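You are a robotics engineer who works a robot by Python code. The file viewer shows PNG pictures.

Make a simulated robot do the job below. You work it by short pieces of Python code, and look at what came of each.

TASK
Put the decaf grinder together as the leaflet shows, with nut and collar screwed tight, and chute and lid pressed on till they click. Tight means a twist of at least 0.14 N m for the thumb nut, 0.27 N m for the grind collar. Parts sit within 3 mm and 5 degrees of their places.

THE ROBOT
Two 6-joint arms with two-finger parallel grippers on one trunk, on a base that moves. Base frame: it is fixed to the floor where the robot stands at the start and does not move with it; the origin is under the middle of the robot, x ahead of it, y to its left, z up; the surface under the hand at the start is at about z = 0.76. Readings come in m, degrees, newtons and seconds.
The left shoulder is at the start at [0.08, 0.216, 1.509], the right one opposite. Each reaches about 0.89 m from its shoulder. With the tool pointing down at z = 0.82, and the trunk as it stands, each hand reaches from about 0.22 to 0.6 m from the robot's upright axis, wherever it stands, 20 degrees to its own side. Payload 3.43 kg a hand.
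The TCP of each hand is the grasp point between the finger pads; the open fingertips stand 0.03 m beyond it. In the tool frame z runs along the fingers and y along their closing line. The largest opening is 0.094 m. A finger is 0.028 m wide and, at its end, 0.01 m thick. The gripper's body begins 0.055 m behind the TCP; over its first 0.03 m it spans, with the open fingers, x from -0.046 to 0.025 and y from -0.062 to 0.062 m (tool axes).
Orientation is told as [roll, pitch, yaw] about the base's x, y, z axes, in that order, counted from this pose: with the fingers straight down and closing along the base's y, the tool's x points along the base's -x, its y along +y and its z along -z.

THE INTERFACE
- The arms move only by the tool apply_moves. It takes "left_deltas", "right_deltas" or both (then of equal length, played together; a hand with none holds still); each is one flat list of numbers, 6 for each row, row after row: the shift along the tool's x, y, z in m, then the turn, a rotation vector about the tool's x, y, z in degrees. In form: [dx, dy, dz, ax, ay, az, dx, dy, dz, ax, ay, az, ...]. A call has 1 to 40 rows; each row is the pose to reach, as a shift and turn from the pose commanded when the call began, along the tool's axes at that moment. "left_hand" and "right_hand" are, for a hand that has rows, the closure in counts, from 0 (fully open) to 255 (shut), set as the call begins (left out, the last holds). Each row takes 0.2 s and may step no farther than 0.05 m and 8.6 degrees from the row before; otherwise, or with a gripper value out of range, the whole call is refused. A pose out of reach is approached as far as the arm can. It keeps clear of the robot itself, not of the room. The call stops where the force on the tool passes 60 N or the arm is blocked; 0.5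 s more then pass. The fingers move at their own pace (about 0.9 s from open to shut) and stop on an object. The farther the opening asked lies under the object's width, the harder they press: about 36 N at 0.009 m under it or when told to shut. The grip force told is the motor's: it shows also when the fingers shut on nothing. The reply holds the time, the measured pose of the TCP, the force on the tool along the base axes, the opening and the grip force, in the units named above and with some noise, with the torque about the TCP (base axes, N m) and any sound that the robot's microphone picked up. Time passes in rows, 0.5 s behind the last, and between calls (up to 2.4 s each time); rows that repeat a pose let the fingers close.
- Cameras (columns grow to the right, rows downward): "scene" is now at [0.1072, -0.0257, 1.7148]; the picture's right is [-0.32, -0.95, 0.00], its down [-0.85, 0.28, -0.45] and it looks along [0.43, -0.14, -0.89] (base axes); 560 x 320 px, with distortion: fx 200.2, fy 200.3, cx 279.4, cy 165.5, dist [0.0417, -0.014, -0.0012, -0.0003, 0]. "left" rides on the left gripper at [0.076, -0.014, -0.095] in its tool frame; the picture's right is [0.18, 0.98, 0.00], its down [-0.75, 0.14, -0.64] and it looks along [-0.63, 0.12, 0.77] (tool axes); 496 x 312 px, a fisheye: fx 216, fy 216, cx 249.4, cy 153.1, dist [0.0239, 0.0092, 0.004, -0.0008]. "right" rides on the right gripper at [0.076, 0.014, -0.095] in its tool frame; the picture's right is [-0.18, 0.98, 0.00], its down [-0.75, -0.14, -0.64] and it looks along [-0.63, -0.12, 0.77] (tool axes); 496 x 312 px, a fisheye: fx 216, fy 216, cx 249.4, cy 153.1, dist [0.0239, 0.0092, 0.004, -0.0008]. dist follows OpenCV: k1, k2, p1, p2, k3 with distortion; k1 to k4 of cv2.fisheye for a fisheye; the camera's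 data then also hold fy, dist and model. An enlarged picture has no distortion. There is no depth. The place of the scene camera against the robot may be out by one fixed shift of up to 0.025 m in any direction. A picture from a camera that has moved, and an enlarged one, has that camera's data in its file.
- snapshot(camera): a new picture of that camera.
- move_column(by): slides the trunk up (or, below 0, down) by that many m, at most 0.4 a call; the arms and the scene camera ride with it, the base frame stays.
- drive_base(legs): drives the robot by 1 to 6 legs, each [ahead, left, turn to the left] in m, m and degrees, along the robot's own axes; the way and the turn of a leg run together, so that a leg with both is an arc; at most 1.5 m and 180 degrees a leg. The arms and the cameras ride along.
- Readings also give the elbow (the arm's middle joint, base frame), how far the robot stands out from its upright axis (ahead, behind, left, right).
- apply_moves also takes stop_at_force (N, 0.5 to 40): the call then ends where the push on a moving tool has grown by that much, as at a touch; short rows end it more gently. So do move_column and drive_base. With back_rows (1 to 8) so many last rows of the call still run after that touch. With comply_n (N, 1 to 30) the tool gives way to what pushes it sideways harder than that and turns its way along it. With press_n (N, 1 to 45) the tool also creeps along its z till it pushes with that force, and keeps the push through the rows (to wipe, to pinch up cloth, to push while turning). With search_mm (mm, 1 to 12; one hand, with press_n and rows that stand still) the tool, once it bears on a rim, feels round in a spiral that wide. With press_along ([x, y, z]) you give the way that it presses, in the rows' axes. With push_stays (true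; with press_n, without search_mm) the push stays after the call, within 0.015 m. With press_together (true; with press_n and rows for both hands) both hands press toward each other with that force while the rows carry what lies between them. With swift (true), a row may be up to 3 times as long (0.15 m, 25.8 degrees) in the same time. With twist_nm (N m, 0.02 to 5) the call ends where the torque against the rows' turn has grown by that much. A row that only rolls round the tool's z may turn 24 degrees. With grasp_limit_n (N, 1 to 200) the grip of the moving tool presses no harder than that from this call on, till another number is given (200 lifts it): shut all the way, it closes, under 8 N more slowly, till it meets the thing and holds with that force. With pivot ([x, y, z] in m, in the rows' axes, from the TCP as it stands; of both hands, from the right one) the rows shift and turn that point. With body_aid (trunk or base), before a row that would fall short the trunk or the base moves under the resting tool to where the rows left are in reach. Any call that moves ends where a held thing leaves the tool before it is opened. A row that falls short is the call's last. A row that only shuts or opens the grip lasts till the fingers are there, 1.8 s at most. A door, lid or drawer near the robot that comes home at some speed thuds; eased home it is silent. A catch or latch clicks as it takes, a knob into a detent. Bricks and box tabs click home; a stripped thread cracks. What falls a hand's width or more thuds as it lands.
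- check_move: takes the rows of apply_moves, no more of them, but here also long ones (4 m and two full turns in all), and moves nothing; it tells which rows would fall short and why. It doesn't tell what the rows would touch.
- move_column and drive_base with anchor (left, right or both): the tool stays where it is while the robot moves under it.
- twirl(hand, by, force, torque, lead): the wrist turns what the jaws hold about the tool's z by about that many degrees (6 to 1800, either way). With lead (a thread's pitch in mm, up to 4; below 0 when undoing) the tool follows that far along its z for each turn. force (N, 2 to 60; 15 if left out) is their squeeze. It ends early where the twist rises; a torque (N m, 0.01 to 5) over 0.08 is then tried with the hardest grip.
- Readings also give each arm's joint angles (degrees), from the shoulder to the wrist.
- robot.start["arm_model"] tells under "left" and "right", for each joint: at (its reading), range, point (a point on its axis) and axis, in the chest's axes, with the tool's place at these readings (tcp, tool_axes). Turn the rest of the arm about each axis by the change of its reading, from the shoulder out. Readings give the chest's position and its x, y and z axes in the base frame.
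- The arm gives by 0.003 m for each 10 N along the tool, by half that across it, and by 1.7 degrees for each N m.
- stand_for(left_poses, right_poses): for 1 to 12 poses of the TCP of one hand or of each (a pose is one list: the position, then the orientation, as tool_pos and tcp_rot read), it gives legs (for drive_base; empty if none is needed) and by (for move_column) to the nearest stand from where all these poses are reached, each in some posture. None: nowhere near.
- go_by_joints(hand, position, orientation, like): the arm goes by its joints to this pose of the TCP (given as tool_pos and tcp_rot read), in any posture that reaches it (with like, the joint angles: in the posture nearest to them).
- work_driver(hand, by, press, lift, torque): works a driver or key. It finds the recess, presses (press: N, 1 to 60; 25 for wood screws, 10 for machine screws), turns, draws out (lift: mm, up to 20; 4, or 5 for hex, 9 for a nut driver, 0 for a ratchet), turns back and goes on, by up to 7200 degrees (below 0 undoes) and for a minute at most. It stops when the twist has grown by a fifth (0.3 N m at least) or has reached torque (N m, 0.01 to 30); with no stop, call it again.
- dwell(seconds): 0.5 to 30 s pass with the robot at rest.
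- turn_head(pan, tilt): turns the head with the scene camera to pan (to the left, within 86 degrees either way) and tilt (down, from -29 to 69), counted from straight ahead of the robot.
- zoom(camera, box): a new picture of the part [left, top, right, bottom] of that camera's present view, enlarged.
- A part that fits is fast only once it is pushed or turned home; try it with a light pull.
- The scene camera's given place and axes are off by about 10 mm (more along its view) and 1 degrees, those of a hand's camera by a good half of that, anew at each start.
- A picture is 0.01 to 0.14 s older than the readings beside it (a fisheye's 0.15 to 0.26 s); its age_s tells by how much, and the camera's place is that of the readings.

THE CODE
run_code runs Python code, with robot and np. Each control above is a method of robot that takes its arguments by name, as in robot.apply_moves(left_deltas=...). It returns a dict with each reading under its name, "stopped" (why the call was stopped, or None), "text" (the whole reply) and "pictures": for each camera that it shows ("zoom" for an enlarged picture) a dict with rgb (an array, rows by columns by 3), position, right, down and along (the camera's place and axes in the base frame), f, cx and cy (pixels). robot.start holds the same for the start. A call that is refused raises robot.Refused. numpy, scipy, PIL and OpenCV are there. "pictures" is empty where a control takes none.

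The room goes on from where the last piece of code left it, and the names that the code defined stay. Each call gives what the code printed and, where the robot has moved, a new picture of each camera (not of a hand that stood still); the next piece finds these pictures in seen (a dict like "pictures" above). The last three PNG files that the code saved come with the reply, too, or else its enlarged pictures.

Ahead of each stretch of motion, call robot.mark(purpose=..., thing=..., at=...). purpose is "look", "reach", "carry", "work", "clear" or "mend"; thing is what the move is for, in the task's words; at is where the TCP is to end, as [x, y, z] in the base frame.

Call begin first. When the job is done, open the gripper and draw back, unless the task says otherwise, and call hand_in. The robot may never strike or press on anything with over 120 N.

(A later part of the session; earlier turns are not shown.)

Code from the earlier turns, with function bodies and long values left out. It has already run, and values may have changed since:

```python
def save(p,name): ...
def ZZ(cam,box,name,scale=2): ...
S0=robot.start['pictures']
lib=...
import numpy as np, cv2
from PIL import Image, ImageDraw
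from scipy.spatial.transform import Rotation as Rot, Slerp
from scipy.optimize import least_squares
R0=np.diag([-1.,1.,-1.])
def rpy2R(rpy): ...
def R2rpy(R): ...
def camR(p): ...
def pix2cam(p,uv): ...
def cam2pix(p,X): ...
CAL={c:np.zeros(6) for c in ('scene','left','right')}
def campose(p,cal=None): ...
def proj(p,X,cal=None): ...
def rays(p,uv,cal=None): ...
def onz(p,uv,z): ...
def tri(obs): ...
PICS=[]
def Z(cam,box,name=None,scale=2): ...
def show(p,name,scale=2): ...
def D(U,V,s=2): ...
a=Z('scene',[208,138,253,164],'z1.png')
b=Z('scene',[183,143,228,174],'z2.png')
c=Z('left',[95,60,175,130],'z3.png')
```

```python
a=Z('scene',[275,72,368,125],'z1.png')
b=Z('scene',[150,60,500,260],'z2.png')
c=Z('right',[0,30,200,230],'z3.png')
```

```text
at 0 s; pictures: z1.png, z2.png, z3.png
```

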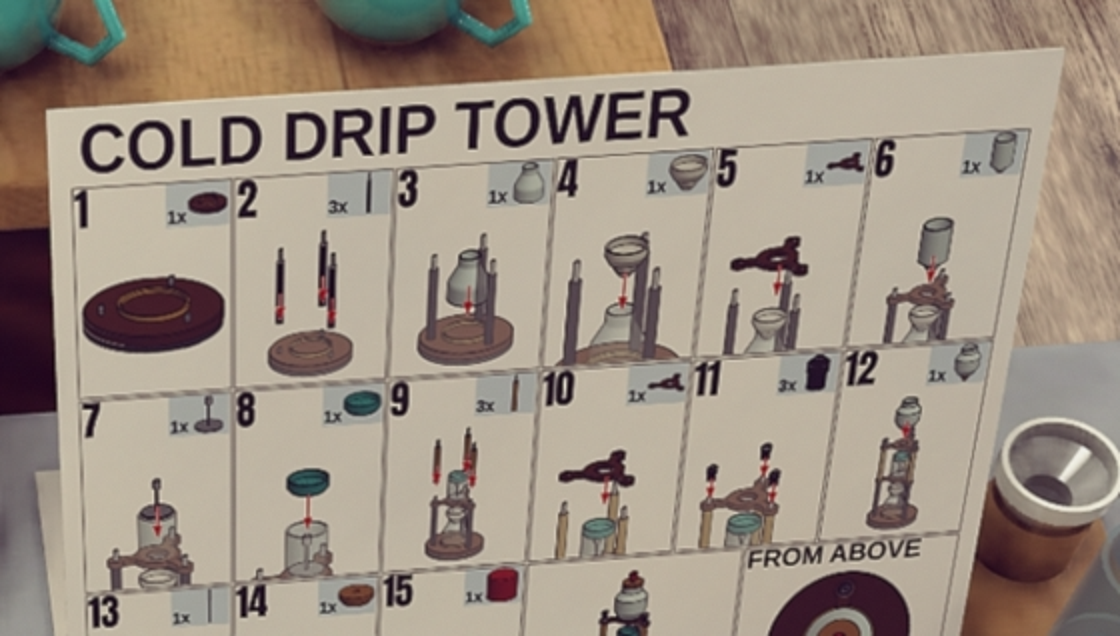

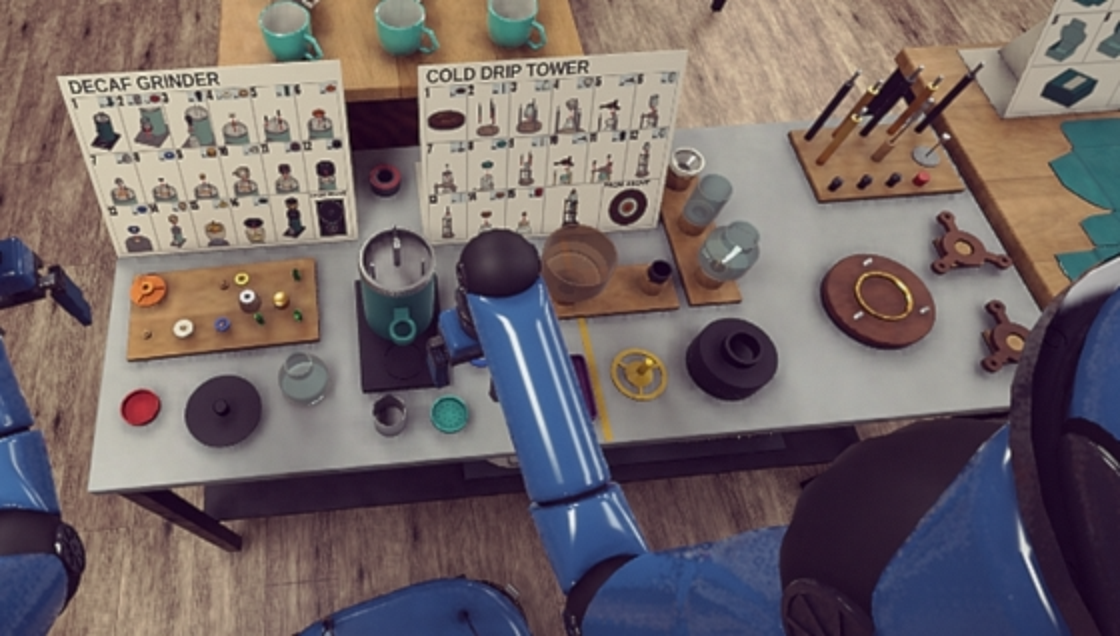

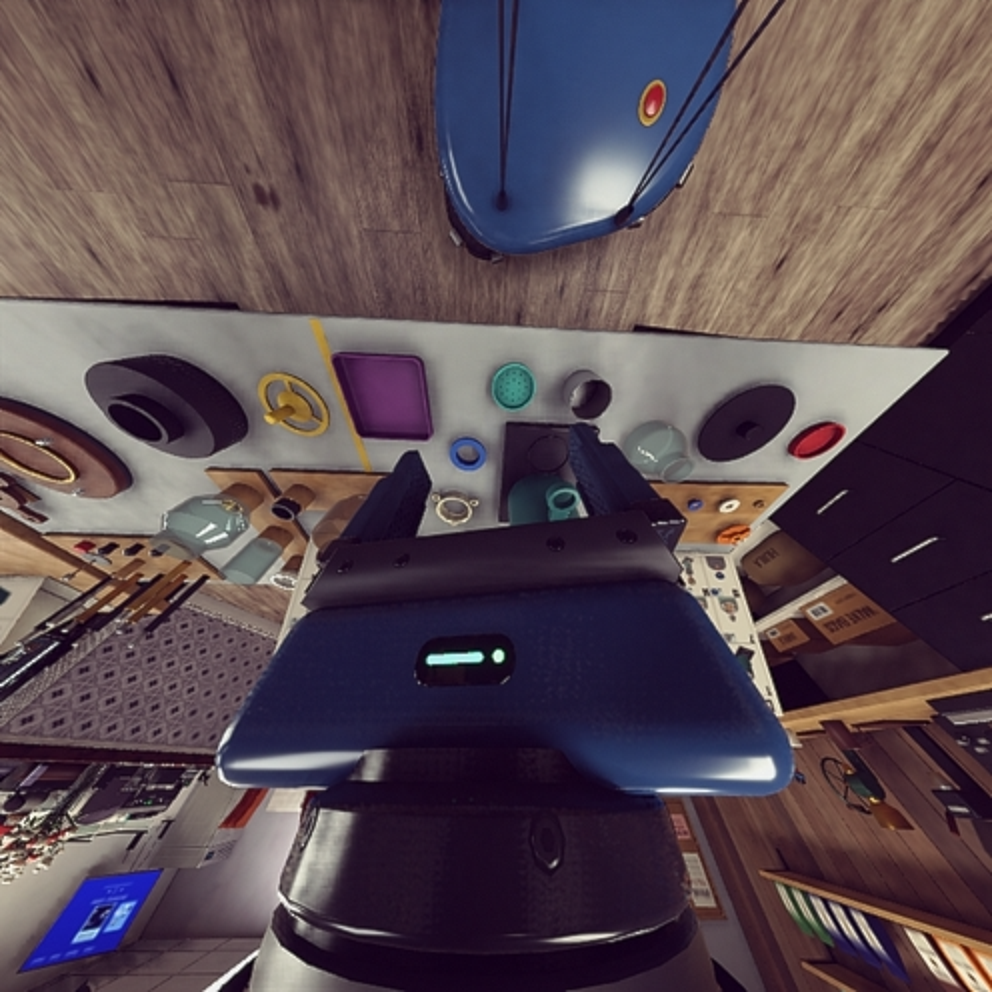

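```python
sc=PICS[4]
pts={'boot':(140,405),'lidknob':(221,405),'flask':(303,380),'cup':(390,420),'sieve':(449,414),'collar':(730,362),'guard':(638,375),'ringburr':(385,182),'bFL':(363,391),'boardFL':(127,359),'boardFR':(319,342),'boardBR':(317,260),'boardBL':(134,271),'tabFL':(88,491),'tabFR':(1010,410),'leafBL':(116,255),'leafBR':(358,240),'leaf2BL':(425,245),'leaf2BR':(652,228),'hopperfoot':(570,297),'chutefoot':(652,284)}
for k,v in pts.items(): print(k,onz(sc,D(*v),0.76))
# triangulation left/scene
print('nut',tri([(PICS[0],D(693,398)),(PICS[2],D(318,446))]))
print('cone',tri([(PICS[0],D(439,380)),(PICS[2],D(570,578))]))
print('blue',tri([(PICS[0],D(247,591)),(PICS[2],D(821,461))]))
print('s1',tri([(PICS[0],D(802,190)),(PICS[2],D(170,604))]))
print('s2',tri([(PICS[0],D(816,499)),(PICS[2],D(124,248))]))
print('s3',tri([(PICS[0],D(522,529)),(PICS[2],D(474,374))]))
print('bBR',tri([(PICS[0],D(948,87)),(PICS[2],D(116,665))]))
a=Z('scene',[252,128,296,190],'z1.png')
b=Z('right',[255,130,335,190],'z2.png')
c=Z('left',[0,20,90,130],'z3.png')
print(a['id'],b['id'],c['id'])
```

```text
boot [0.5882 0.2781 0.76  ]
lidknob [0.5477 0.1572 0.76  ]
flask [0.5482 0.0247 0.76  ]
cup [ 0.4395 -0.0875  0.76  ]
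sieve [ 0.4195 -0.1779  0.76  ]
collar [ 0.3583 -0.641   0.76  ]
guard [ 0.3852 -0.4886  0.76  ]
ringburr [ 0.8928 -0.219   0.76  ]
bFL [ 0.4994 -0.0612  0.76  ]
boardFL [0.6754 0.2876 0.76  ]
boardFR [ 0.6059 -0.0167  0.76  ]
boardBR [ 0.7635 -0.0537  0.76  ]
boardBL [0.8429 0.2552 0.76  ]
tabFL [0.4762 0.3688 0.76  ]
tabFR [ 0.1461 -1.014   0.76  ]
leafBL [0.8869 0.2811 0.76  ]
leafBR [ 0.7816 -0.1341  0.76  ]
leaf2BL [ 0.7331 -0.2446  0.76  ]
leaf2BR [ 0.6375 -0.6465  0.76  ]
hopperfoot [ 0.5526 -0.4453  0.76  ]
chutefoot [ 0.5313 -0.5906  0.76  ]
nut (array([0.6692, 0.0201, 0.8276]), [np.float64(4.9), np.float64(4.9)])
cone (array([0.6836, 0.0687, 0.8377]), [np.float64(4.6), np.float64(4.6)])
blue (array([0.6545, 0.1168, 0.8264]), [np.float64(5.0), np.float64(5.0)])
s1 (array([ 0.7055, -0.0133,  0.8363]), [np.float64(4.3), np.float64(4.3)])
s2 (array([0.6337, 0.0008, 0.8347]), [np.float64(5.2), np.float64(5.2)])
s3 (array([0.6442, 0.0593, 0.8376]), [np.float64(5.2), np.float64(5.2)])
bBR (array([ 0.7389, -0.0496,  0.8108]), [np.float64(4.4), np.float64(4.4)])
6 7 8
at 0 s; pictures: z1.png, z2.png, z3.png
```

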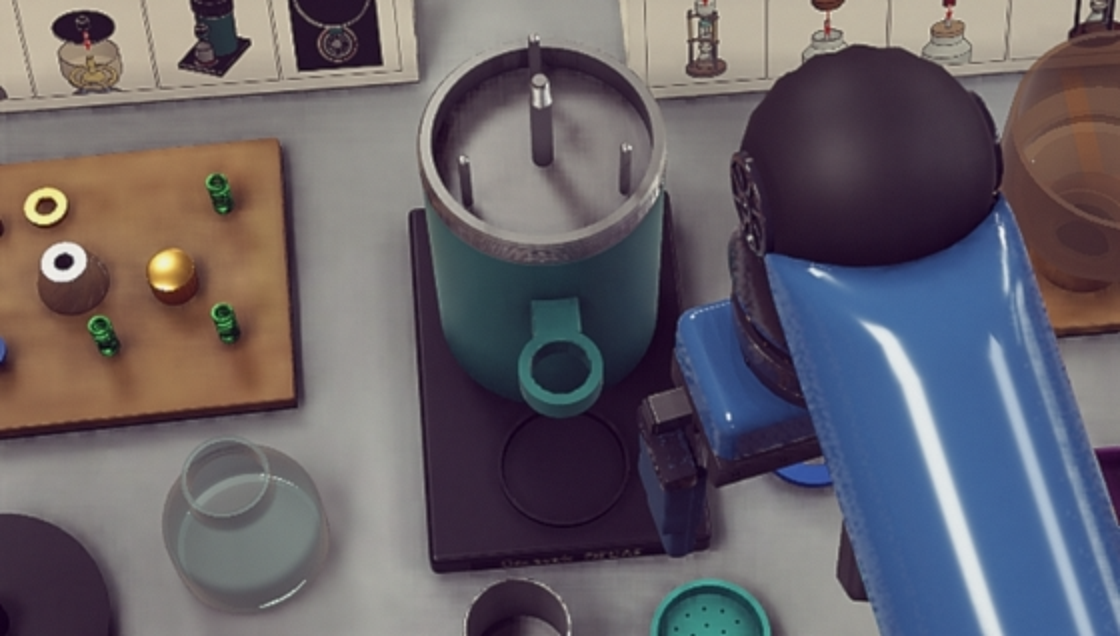

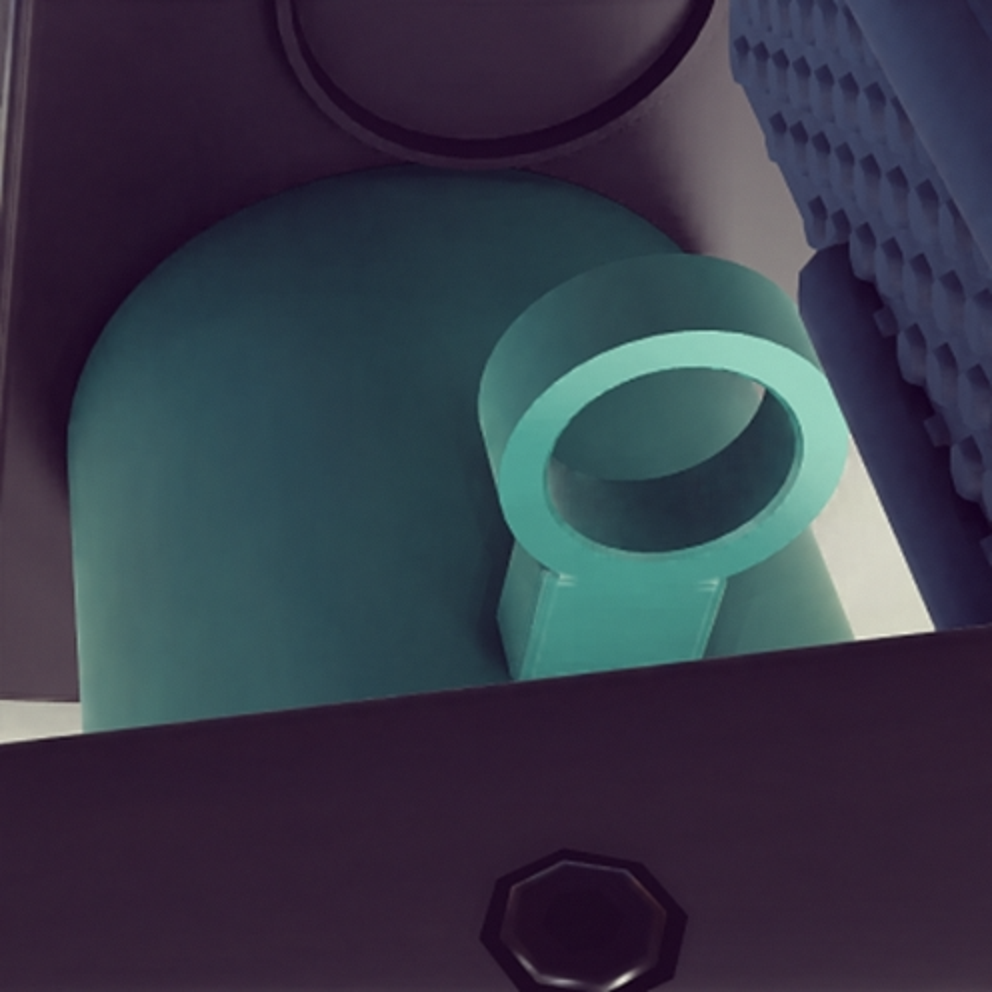

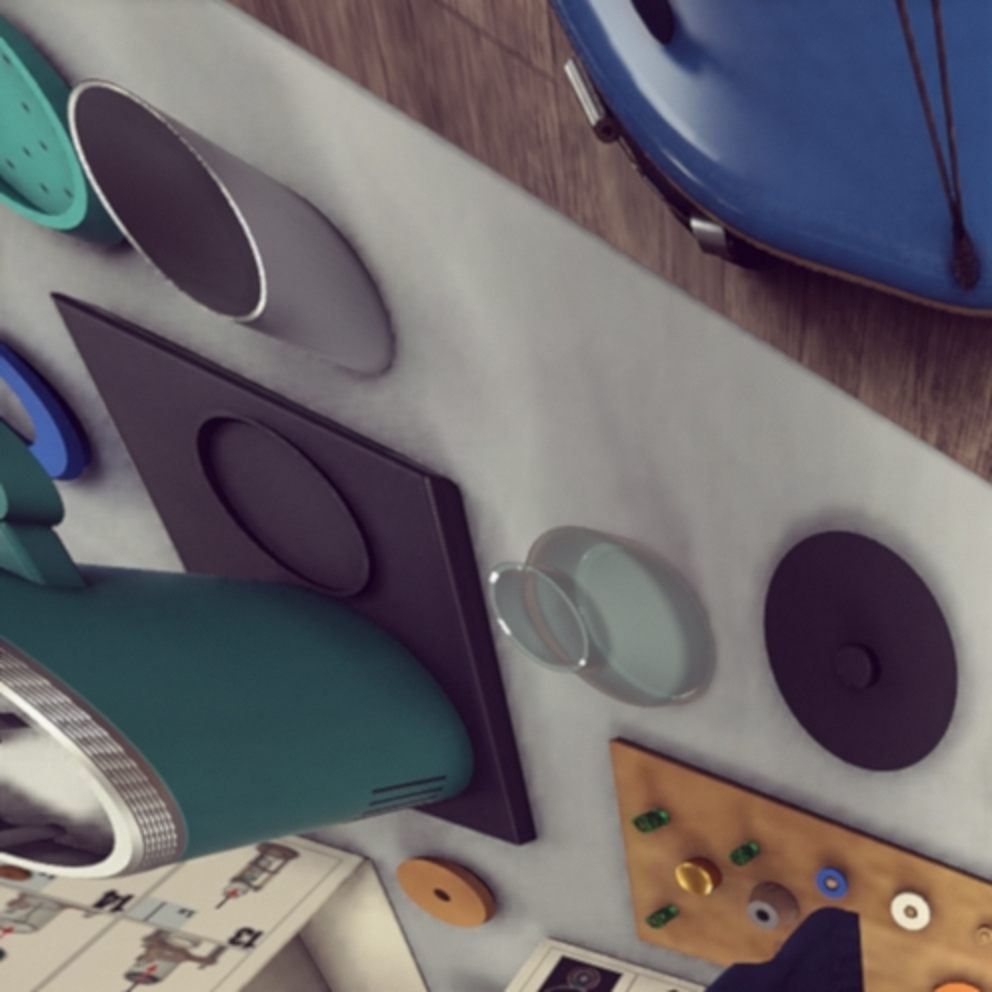

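```python
a=Z('scene',[170,190,360,300],'z1.png')
b=Z('right',[150,0,350,120],'z2.png')
c=Z('left',[0,60,120,200],'z3.png')
print(a['id'],b['id'],c['id'])
import inspect
print([m for m in dir(robot) if not m.startswith('_')])
print(robot.start['text'])
```

```text
9 10 11
['Refused', 'start']
t: 0.0
left_tool_pos: [0.5742, 0.2629, 1.0857]
left_tcp_rot: [-0.1, 0.0, 0.0]
left_contact_force: [-0.3, -0.5, -0.7]
left_ft_torque: [-0.01, 0.0, -0.03]
left_grip_width: 0.0941
left_gripper_force: 0.1
left_joint angles: [5.5, 25.7, 0.0, 87.7, 0.0, -113.4, -5.5]
left_elbow: [0.2722, 0.2341, 1.1999]
right_tool_pos: [0.4056, -0.2176, 1.0002]
right_tcp_rot: [0.0, 0.0, 0.0]
right_contact_force: [-0.1, 0.5, -0.1]
right_ft_torque: [-0.01, 0.03, 0.02]
right_grip_width: 0.0942
right_gripper_force: 0.0
right_joint angles: [0.4, -3.9, 0.0, 111.5, 0.0, -107.5, -0.4]
right_elbow: [0.0914, -0.2168, 1.1416]
trunk travel left (down, up): [-0.84, 0.0]
robot x, y, heading: [-0.0031, -0.0058, 0.2]
stands out: [0.621, 0.332, 0.325, 0.304]
chest position: [0.0008, 0.0005, 1.5088]
chest axes: [[1.0, 0.0, -0.0002], [0.0, 1.0, 0.0], [0.0002, 0.0, 1.0]]
head pan, tilt: [-18.5, 63.2]
at 0 s; pictures: z1.png, z2.png, z3.png
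```

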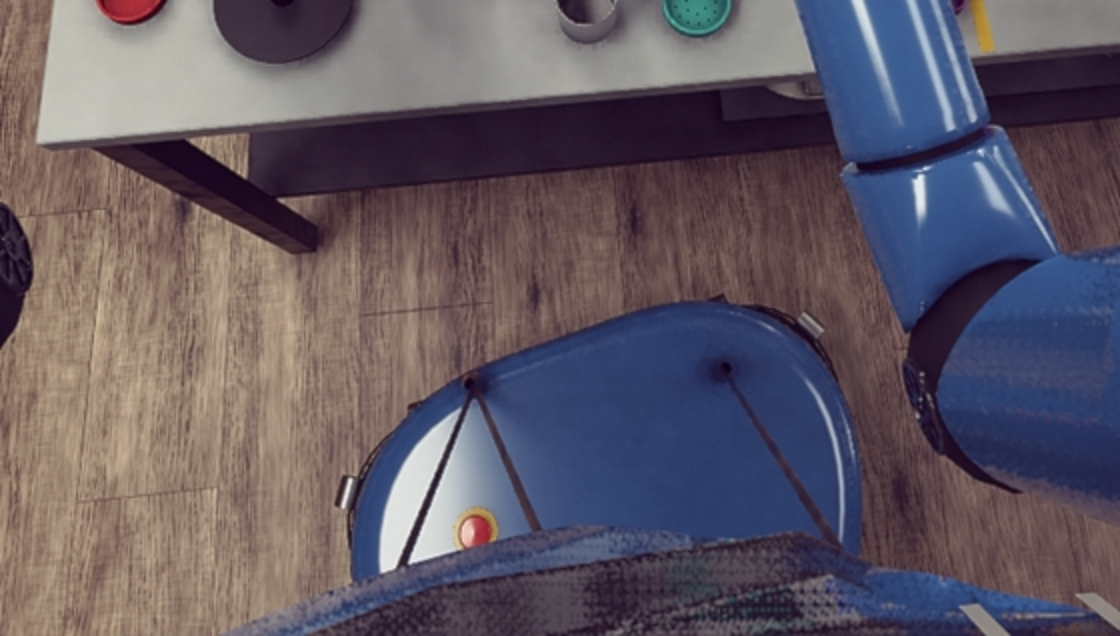

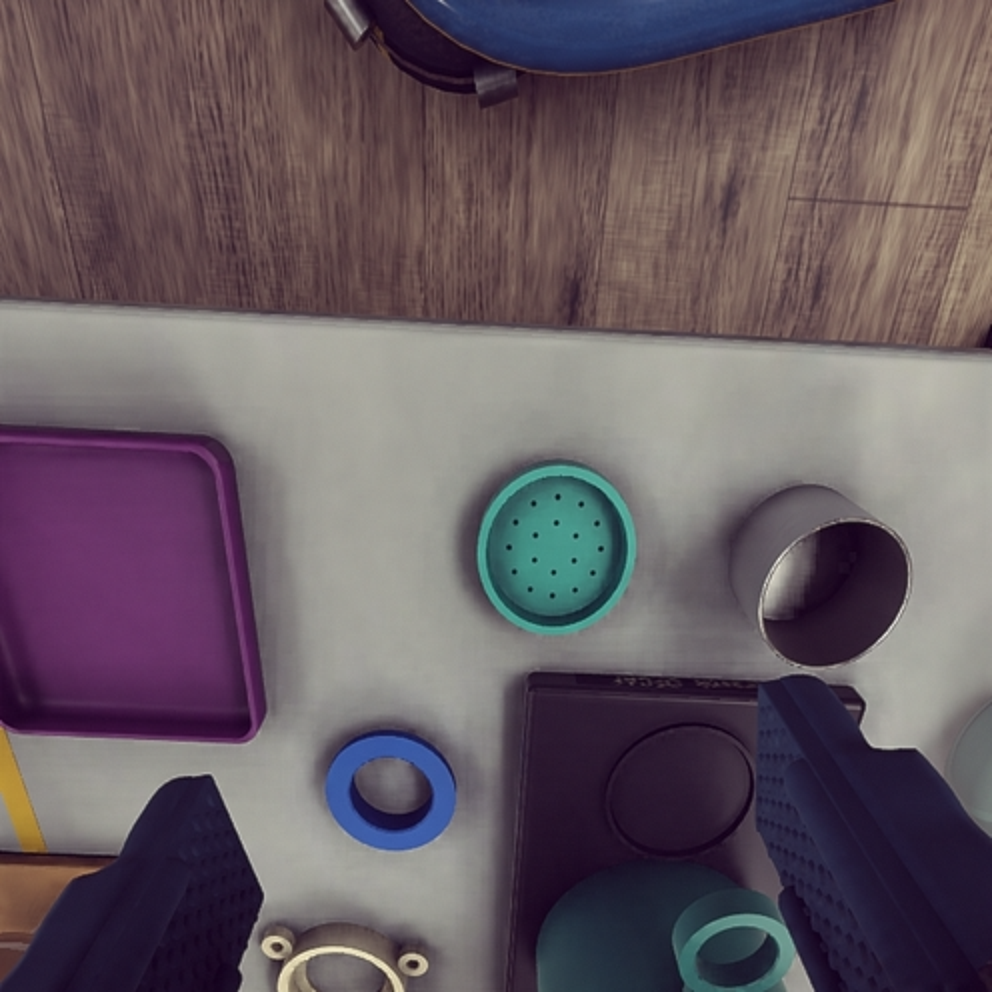

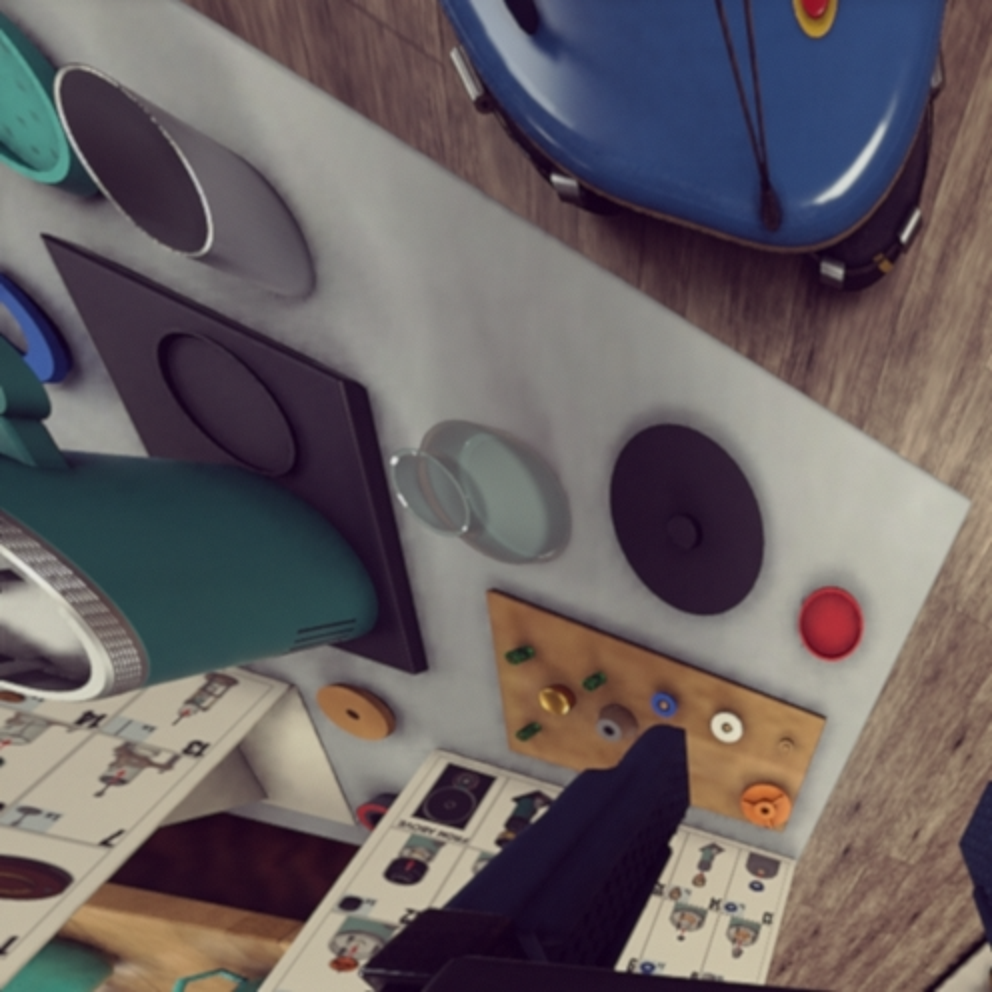

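```python
lib2=r'''
OBS=[]   # dicts: pic,kind,name,uv,sig
def addpt(name,pid,U,V,s=2,sig=1.0): OBS.append(dict(pic=PICS[pid],kind='pt',name=name,uv=np.array([D(U,V,s)]),sig=sig))
PRI={'scene':np.array([.012,.012,.018,.014,.014,.014]),'left':np.array([.004,.004,.006,.008,.008,.008]),'right':np.array([.004,.004,.006,.008,.008,.008])}
W={}
def bundle(obs=None,verbose=True):
    obs=obs or OBS
    names=sorted({o['name'] for o in obs})
    for n in names:
        if n not in W: W[n]=tri([(o['pic'],o['uv']) for o in obs if o['name']==n])[0]
    cams=list(CAL); x0=np.concatenate([CAL[c] for c in cams]+[W[n][:3] for n in names])
    pre=[(o['pic']['cam'],np.array(o['pic']['position']),camR(o['pic']),pix2cam(o['pic'],o['uv'])[0],names.index(o['name']),max(o['sig']/o['pic']['f'],0.0005)) for o in obs]
    def f(x):
        r=[]
        cal={c:(x[6*i:6*i+3],Rot.from_rotvec(x[6*i+3:6*i+6]).as_matrix()) for i,c in enumerate(cams)}
        for cam,o,R,d,i,s in pre:
            t,Q=cal[cam]; v=((x[18+3*i:21+3*i]-o)@R-t)@Q; v/=np.linalg.norm(v); r.append((v-d)/s)
        for i,c in enumerate(cams): r.append(x[6*i:6*i+6]/PRI[c])
        return np.concatenate(r)
    s=least_squares(f,x0,loss='soft_l1',x_scale=0.001)
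    for i,c in enumerate(cams): CAL[c]=s.x[6*i:6*i+6]
    for i,n in enumerate(names): W[n]=s.x[18+3*i:21+3*i]
    r=f(s.x)[:3*len(obs)].reshape(-1,3)
    if verbose:
        for c in cams: print(c,CAL[c][:3]*1000,np.degrees(CAL[c][3:]))
        for n in names: print(n,W[n],[round(float(np.linalg.norm(r[j])),1) for j,o in enumerate(obs) if o['name']==n])
'''
exec(lib2)
for n,l in {
 'nut':[(0,693,398),(2,318,446)],'cone':[(0,439,380),(2,570,578)],'blue':[(0,247,591),(2,821,461)],
 's1':[(0,802,190),(2,170,604)],'s2':[(0,816,499),(2,124,248)],'s3':[(0,522,529),(2,474,374)],'bBR':[(0,948,87),(2,116,665)],
 'pFL':[(6,433,560),(8,432,476)],'pFR':[(6,710,535),(8,54,296),(10,530,687)],'pBL':[(6,412,211),(8,521,842)],
 'pring':[(6,565,467),(8,283,507),(10,681,791)],'holder':[(6,561,366),(7,673,459)],
 'cuptop':[(8,168,201),(10,836,592),(4,390,413)],'tabFL':[(9,38,145),(11,971,499),(5,948,350)],
 'flasktop':[(6,226,477),(8,540,616)],'white':[(1,558,420),(11,726,727),(5,728,505)],'imp':[(1,316,158),(11,765,810)],
 'boot':[(4,139,406),(11,831,624),(5,817,441)],'knob':[(4,220,405),(11,681,531),(5,750,430)],'sieve':[(4,449,413),(10,556,551)],
 'leafBR':[(6,417,80),(11,443,753)],'leafBL':[(4,116,255),(11,795,860)],
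 }.items():
    for (pid,U,V) in l: addpt(n,pid,U,V,sig=1.0)
bundle()
```

```text
scene [ 5.5313 -4.722  -1.2144] [ 0.1619  0.5827 -0.0524]
left [ 0.6608 -2.5951  9.2824] [0.041  0.0775 0.4421]
right [ 0.0873  2.1849 -7.6659] [-0.251   0.2829 -0.0129]
bBR [ 0.7612 -0.0686  0.7761] [0.2, 0.2]
blue [0.6753 0.1064 0.7876] [0.0, 0.0]
boot [0.5787 0.2566 0.7771] [0.6, 0.3, 0.3]
cone [0.7052 0.0554 0.8012] [0.3, 0.3]
cuptop [ 0.4355 -0.1048  0.8154] [0.1, 0.2, 0.8]
flasktop [0.537  0.0039 0.8491] [0.0, 0.0]
holder [ 0.5211 -0.1544  0.8932] [0.2, 0.0]
imp [0.7786 0.2119 0.7963] [0.0, 0.2]
knob [0.5344 0.1342 0.7892] [1.0, 0.3, 0.7]
leafBL [0.8697 0.2551 0.7783] [1.0, 0.7]
leafBR [ 0.7845 -0.1531  0.7624] [0.2, 0.8]
nut [0.6881 0.0049 0.7936] [0.0, 0.0]
pBL [ 0.69   -0.1243  0.7813] [0.4, 1.0]
pFL [ 0.4952 -0.0783  0.7805] [0.2, 0.4]
pFR [ 0.4646 -0.2111  0.7807] [0.3, 0.2, 0.3]
pring [ 0.5196 -0.1542  0.7871] [0.1, 0.6, 0.1]
s1 [ 0.7261 -0.0303  0.8031] [0.2, 0.2]
s2 [ 0.6494 -0.0146  0.8033] [0.1, 0.1]
s3 [0.6621 0.0461 0.8035] [0.3, 0.3]
sieve [ 0.4169 -0.1937  0.7763] [0.4, 0.1]
tabFL [0.4751 0.3503 0.7617] [0.3, 0.4, 0.3]
white [0.6867 0.1668 0.7891] [0.0, 0.1, 0.2]
at 0 s; pictures: none, as the robot has not moved
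```

```python
H=np.radians(-13.2); nA=np.array([np.cos(H),np.sin(H),0]); nB=np.array([-np.sin(H),np.cos(H),0]); ez=np.array([0,0,1.])
def T(X): X=np.array(X); return np.stack([X@nA,X@nB,X[...,2]],-1)
def B(a,b,z): return a*nA+b*nB+z*ez
for k,v in W.items(): print(k,T(v))
def vert(p,uv,xy):
    o,d=rays(p,uv); d=d[0]; t=((np.array(xy[:2])-o[:2])@d[:2])/(d[:2]@d[:2]); return o+t*d
def onplane(p,uv,n,c):
    o,d=rays(p,uv); d=d[0]; t=(c-o@n)/(d@n); return o+t*d
b0=T(W['pring'])[1]
# grinder axis: plane b=b0 is nearly along the view; use left cam silhouette
print('rim front top etc')
for z in (0.92,0.94,0.96,0.98):
    print(z,T(onz(PICS[6],D(543,145),z)), np.linalg.norm(onz(PICS[6],D(418,145),z)-onz(PICS[6],D(667,145),z)))
print('body foot front',T(onz(PICS[7],D(430,166),0.781)))
print('ring burr',T(onz(sc,D(385,177),0.785)),T(onz(sc,D(385,177),0.78)))
for k,(u,v,z) in {'collar_top':(742,348,0.83),'collar_foot':(728,366,0.76),'guard':(638,375,0.765),'hopperfoot':(570,297,0.775),'chutefoot':(652,284,0.775),'tabFR':(1010,410,.76),'leaf2BL':(425,245,.76),'leaf2BR':(652,228,.76),'legfoot':(238,550,0),'tabBack':(385,148,.76)}.items(): print(k,T(onz(sc,D(u,v),z)))
print('gasket',T(onz(PICS[10],D(391,793),0.772)),'carrier',T(onz(PICS[10],D(342,990),0.785)))
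print('leaf top', T(tri([(sc,D(341,61)),(PICS[11],D(230,992))])[0]))
for z in (0.1,0.15,0.2,0.25,0.3): print(z,'shelf',T(onz(PICS[9],D(255,197),z)),T(onz(PICS[9],D(830,147),z)),'base',onz(PICS[9],D(700,301),z),onz(PICS[9],D(560,350),z))
print('base lugs',tri([(PICS[9],D(811,325)),(PICS[10],D(347,20)),(PICS[11],D(468,75))]),tri([(PICS[9],D(718,297)),(PICS[10],D(497,88)),(PICS[11],D(565,188))]))
```

```text
bBR [0.7567 0.107  0.7761]
blue [0.6331 0.2578 0.7876]
boot [0.5048 0.3819 0.7771]
cone [0.6739 0.215  0.8012]
cuptop [ 0.448  -0.0025  0.8154]
flasktop [0.522  0.1264 0.8491]
holder [ 0.5426 -0.0313  0.8932]
imp [0.7096 0.3841 0.7963]
knob [0.4897 0.2527 0.7892]
leafBL [0.7884 0.447  0.7783]
leafBR [0.7988 0.0301 0.7624]
nut [0.6688 0.1619 0.7936]
pBL [0.7002 0.0365 0.7813]
pFL [0.5    0.0368 0.7805]
pFR [ 0.5005 -0.0994  0.7807]
pring [ 0.5411 -0.0315  0.7871]
s1 [0.7139 0.1363 0.8031]
s2 [0.6356 0.1341 0.8033]
s3 [0.6341 0.1961 0.8035]
sieve [ 0.4501 -0.0933  0.7763]
tabFL [0.3826 0.4496 0.7617]
white [0.6305 0.3192 0.7891]
rim front top etc
0.92 [ 0.6439 -0.0319  0.92  ] 0.11493568737521746
0.94 [ 0.6306 -0.0312  0.94  ] 0.11205514654250683
0.96 [ 0.6173 -0.0306  0.96  ] 0.10917460570979602
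0.98 [ 0.604  -0.0299  0.98  ] 0.10629406487708536
body foot front [ 0.581  -0.0341  0.781 ]
ring burr [ 0.9189 -0.028   0.785 ] [ 0.9232 -0.0281  0.78  ]
collar_top [ 0.4948 -0.5493  0.83  ]
collar_foot [ 0.4952 -0.5586  0.76  ]
guard [ 0.4912 -0.4054  0.765 ]
hopperfoot [ 0.6392 -0.3219  0.775 ]
chutefoot [ 0.6518 -0.4677  0.775 ]
tabFR [ 0.3787 -0.9831  0.76  ]
leaf2BL [ 0.7779 -0.0887  0.76  ]
leaf2BR [ 0.7778 -0.5062  0.76  ]
legfoot [0.4131 0.4151 0.    ]
tabBack [ 1.013  -0.0338  0.76  ]
gasket [ 0.5564 -0.1574  0.772 ] carrier [ 0.6674 -0.1853  0.785 ]
leaf top [0.934  0.0192 1.01  ]
0.1 shelf [0.4707 0.466  0.1   ] [ 0.4637 -0.315   0.1   ] base [ 0.2495 -0.1749  0.1   ] [0.2515 0.014  0.1   ]
0.15 shelf [0.4597 0.4514 0.15  ] [ 0.4528 -0.3054  0.15  ] base [ 0.2452 -0.1705  0.15  ] [0.2471 0.0126 0.15  ]
0.2 shelf [0.4486 0.4368 0.2   ] [ 0.442  -0.2959  0.2   ] base [ 0.2409 -0.1661  0.2   ] [0.2427 0.0111 0.2   ]
0.25 shelf [0.4376 0.4222 0.25  ] [ 0.4312 -0.2864  0.25  ] base [ 0.2365 -0.1617  0.25  ] [0.2383 0.0097 0.25  ]
0.3 shelf [0.4265 0.4076 0.3   ] [ 0.4204 -0.2768  0.3   ] base [ 0.2322 -0.1573  0.3   ] [0.2339 0.0083 0.3   ]
base lugs (array([ 0.1751, -0.2849,  0.1704]), [np.float64(4.0), np.float64(7.4), np.float64(6.0)]) (array([ 0.2376, -0.182 ,  0.1856]), [np.float64(8.0), np.float64(4.2), np.float64(6.0)])
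at 0 s; pictures: none, as the robot has not moved
```

```python
for z in (0.94,0.96,0.98,1.0,1.02,1.04):
    print(z,[T(onz(sc,D(*uv),z))[:2] for uv in [(58,76),(341,61),(418,66),(688,50)]])
print([T(onz(sc,D(*uv),0.762))[:2] for uv in [(116,255),(358,240),(425,245),(652,228)]])
a=Z('scene',[240,70,300,140],'z1.png')
b=Z('left',[20,85,100,190],'z2.png')
c=Z('scene',[100,0,440,130],'z3.png')
print(a['id'],b['id'],c['id'])
```

```text
0.94 [array([1.0524, 0.51  ]), array([1.0478, 0.0327]), array([ 1.0242, -0.0985]), array([ 1.0234, -0.5754])]
0.96 [array([1.0282, 0.4967]), array([1.0238, 0.0317]), array([ 1.0008, -0.0962]), array([ 1.    , -0.5607])]
0.98 [array([1.0041, 0.4835]), array([0.9998, 0.0307]), array([ 0.9774, -0.0938]), array([ 0.9767, -0.5461])]
1.0 [array([0.98  , 0.4702]), array([0.9758, 0.0297]), array([ 0.954 , -0.0914]), array([ 0.9533, -0.5315])]
1.02 [array([0.9558, 0.4569]), array([0.9518, 0.0287]), array([ 0.9306, -0.0891]), array([ 0.9299, -0.5169])]
1.04 [array([0.9317, 0.4436]), array([0.9277, 0.0277]), array([ 0.9071, -0.0867]), array([ 0.9065, -0.5022])]
[array([0.8046, 0.4575]), array([0.7982, 0.0303]), array([ 0.7765, -0.0886]), array([ 0.7764, -0.5052])]
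12 13 14
at 0 s; pictures: z1.png, z2.png, z3.png
```

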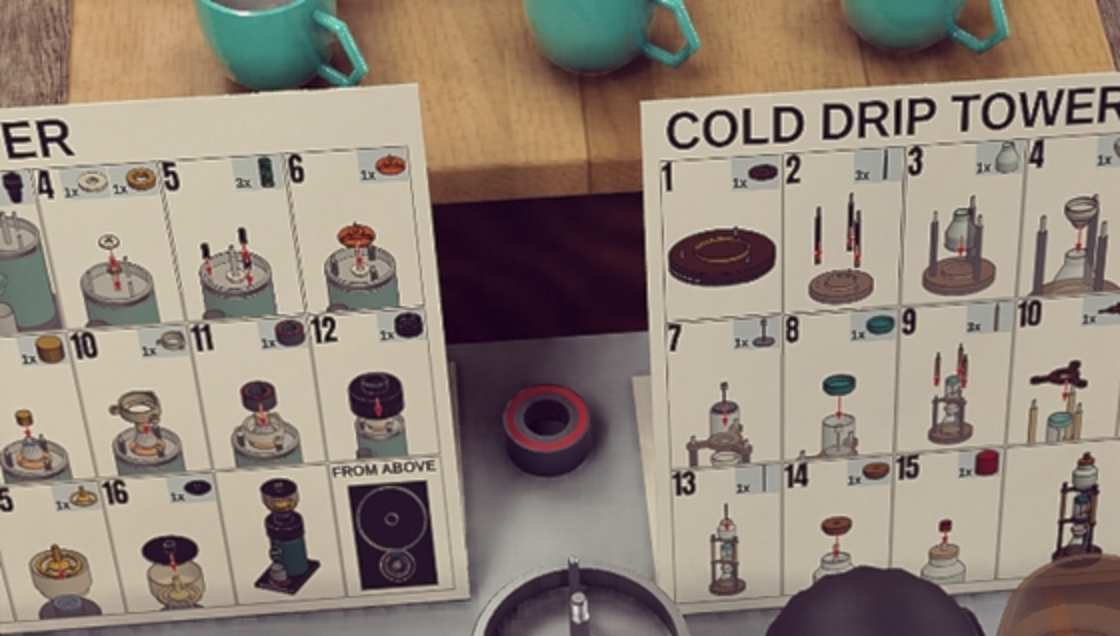

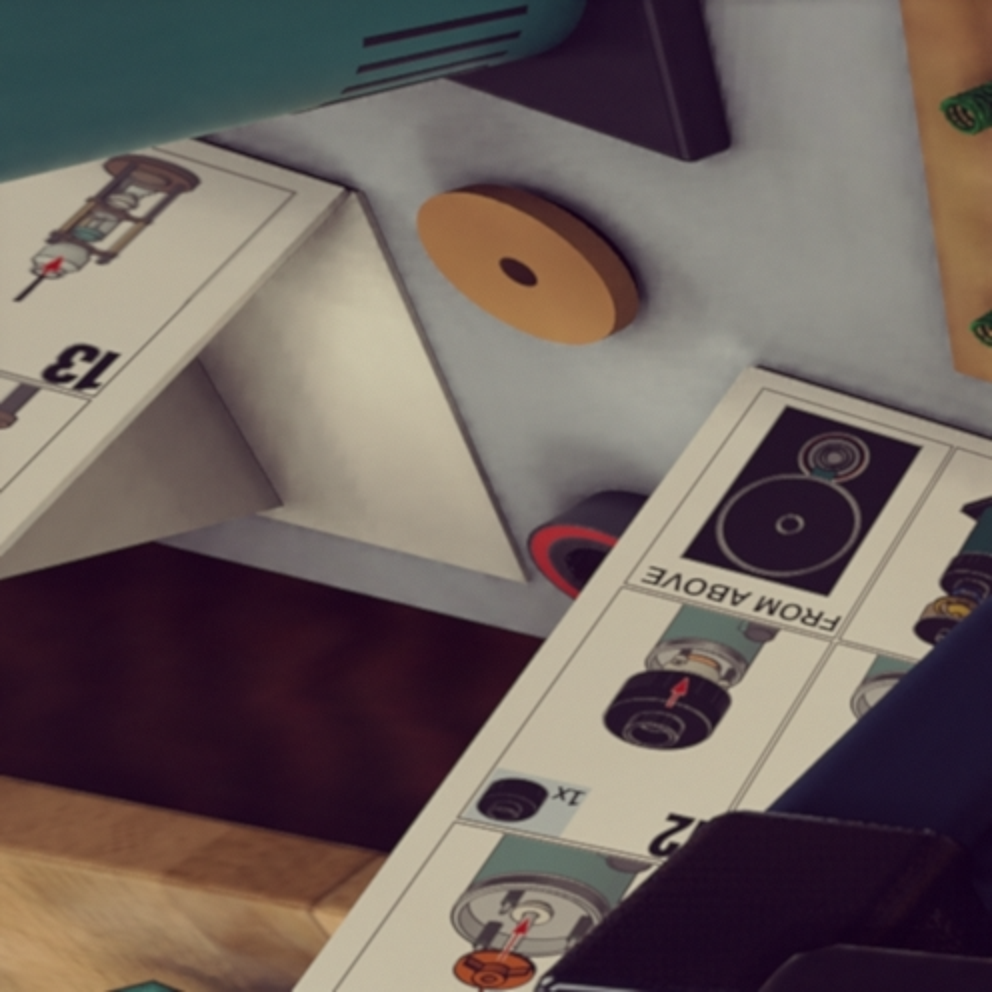

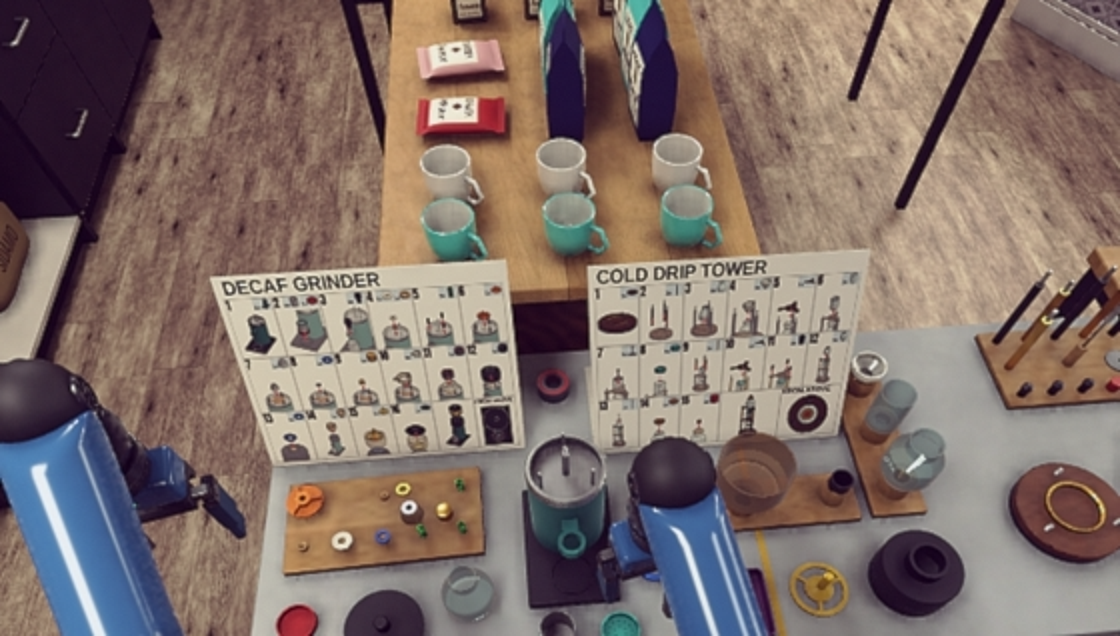

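```python
a=Z('scene',[85,100,185,170],'z1.png')
b=Z('left',[50,80,200,230],'z2.png')
c=Z('left',[290,100,420,240],'z3.png')
print(a['id'],b['id'],c['id'])
```

```text
15 16 17
at 0 s; pictures: z1.png, z2.png, z3.png
```

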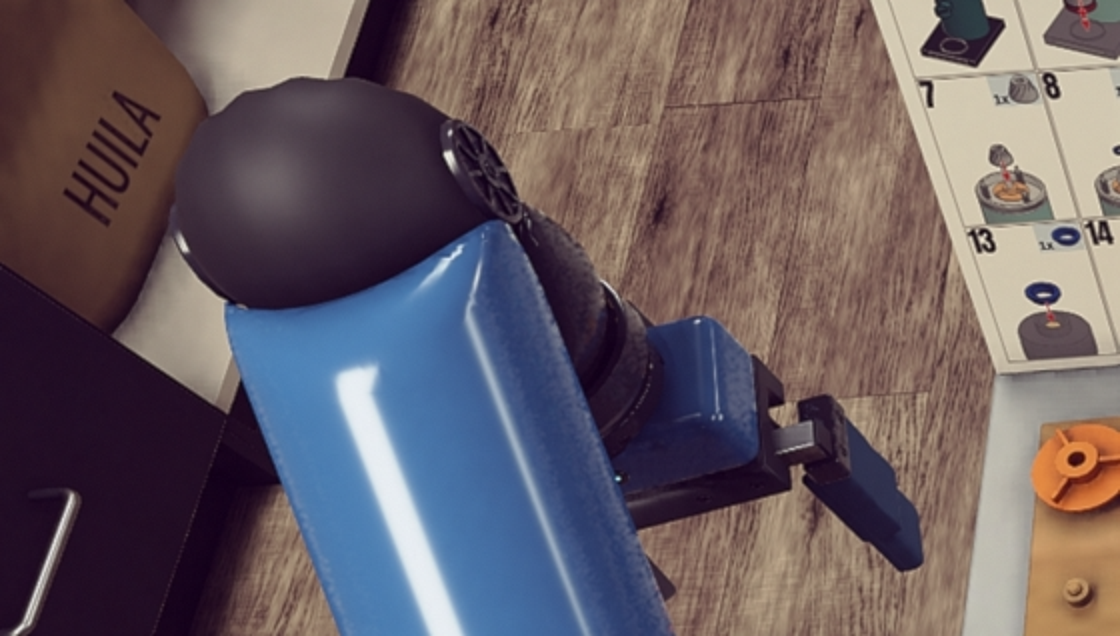

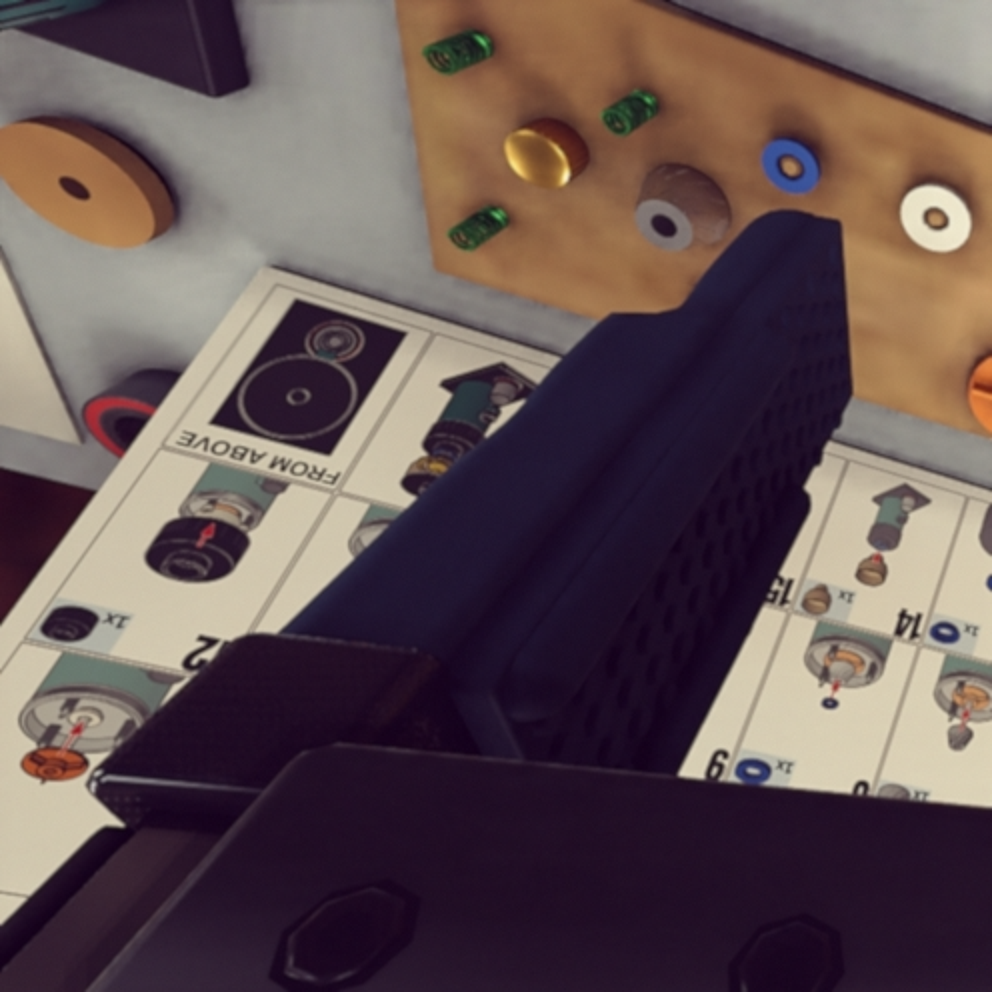

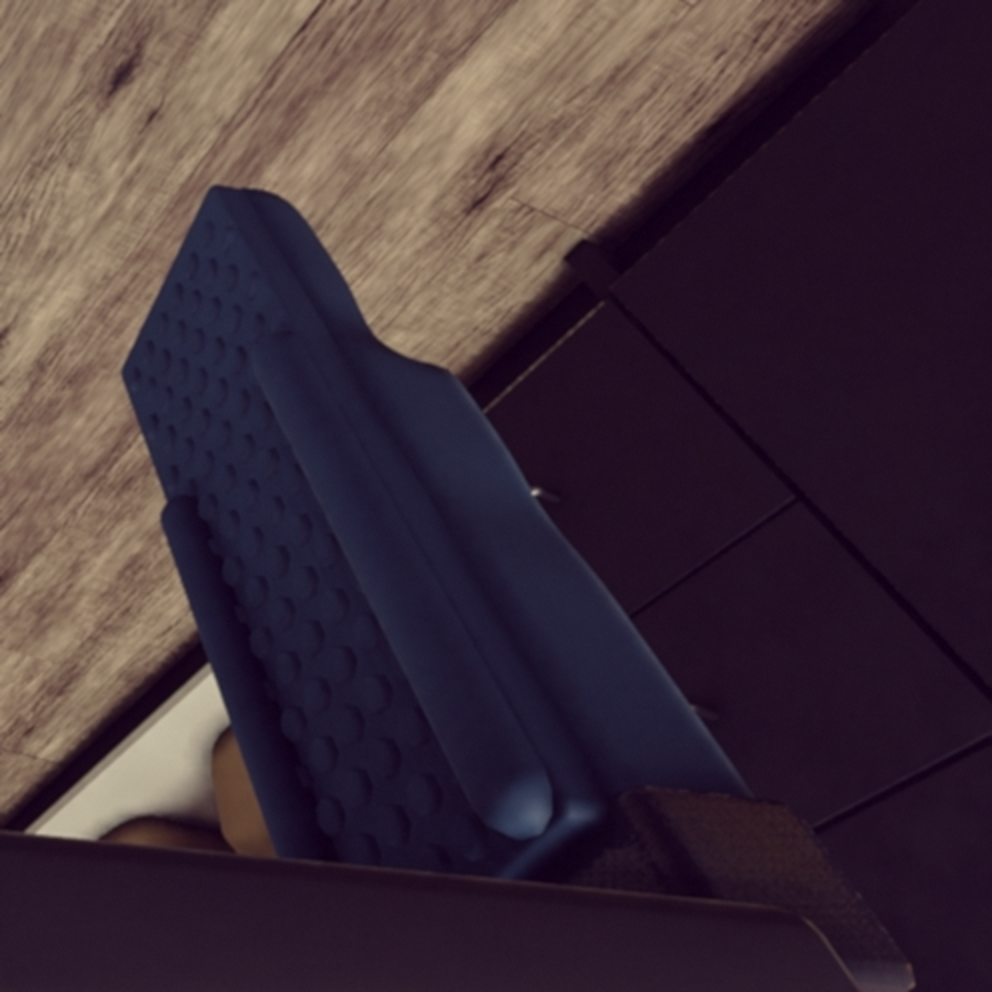

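```python
for i in range(3):
    r=robot.snapshot(camera='right'); print(r['text']); p=r['pictures']['right']; print(p['position'],p['right'],p['along'])
b=Z('right',[150,95,210,175],'z1.png')
c=Z('right',[295,80,365,170],'z2.png')
d=Z('scene',[275,130,335,190],'z3.png')
print(b['id'],c['id'],d['id'])
r=robot.check_move(left_deltas=[-0.1,0,0.2,0,0,0]); print(r['text'])
```

```text
taken
[ 0.3296 -0.2026  1.0939] [0.1856 0.9826 0.0004] [ 0.6302 -0.1187 -0.7673]
taken
[ 0.3296 -0.2026  1.0939] [0.1856 0.9826 0.0004] [ 0.6302 -0.1187 -0.7673]
taken
[ 0.3296 -0.2026  1.0939] [0.1856 0.9826 0.0004] [ 0.6302 -0.1187 -0.7673]
18 19 20
left hand would fall short: row 1 (row 1: the arm is stretched; short by 0.051 m and 0.0 degrees; the last pose is in reach with the trunk moved by -0.2 m; with body_aid the robot looks for a place from which the rows are in reach)
at 0 s; pictures: scene, z1.png, z2.png, z3.png
```

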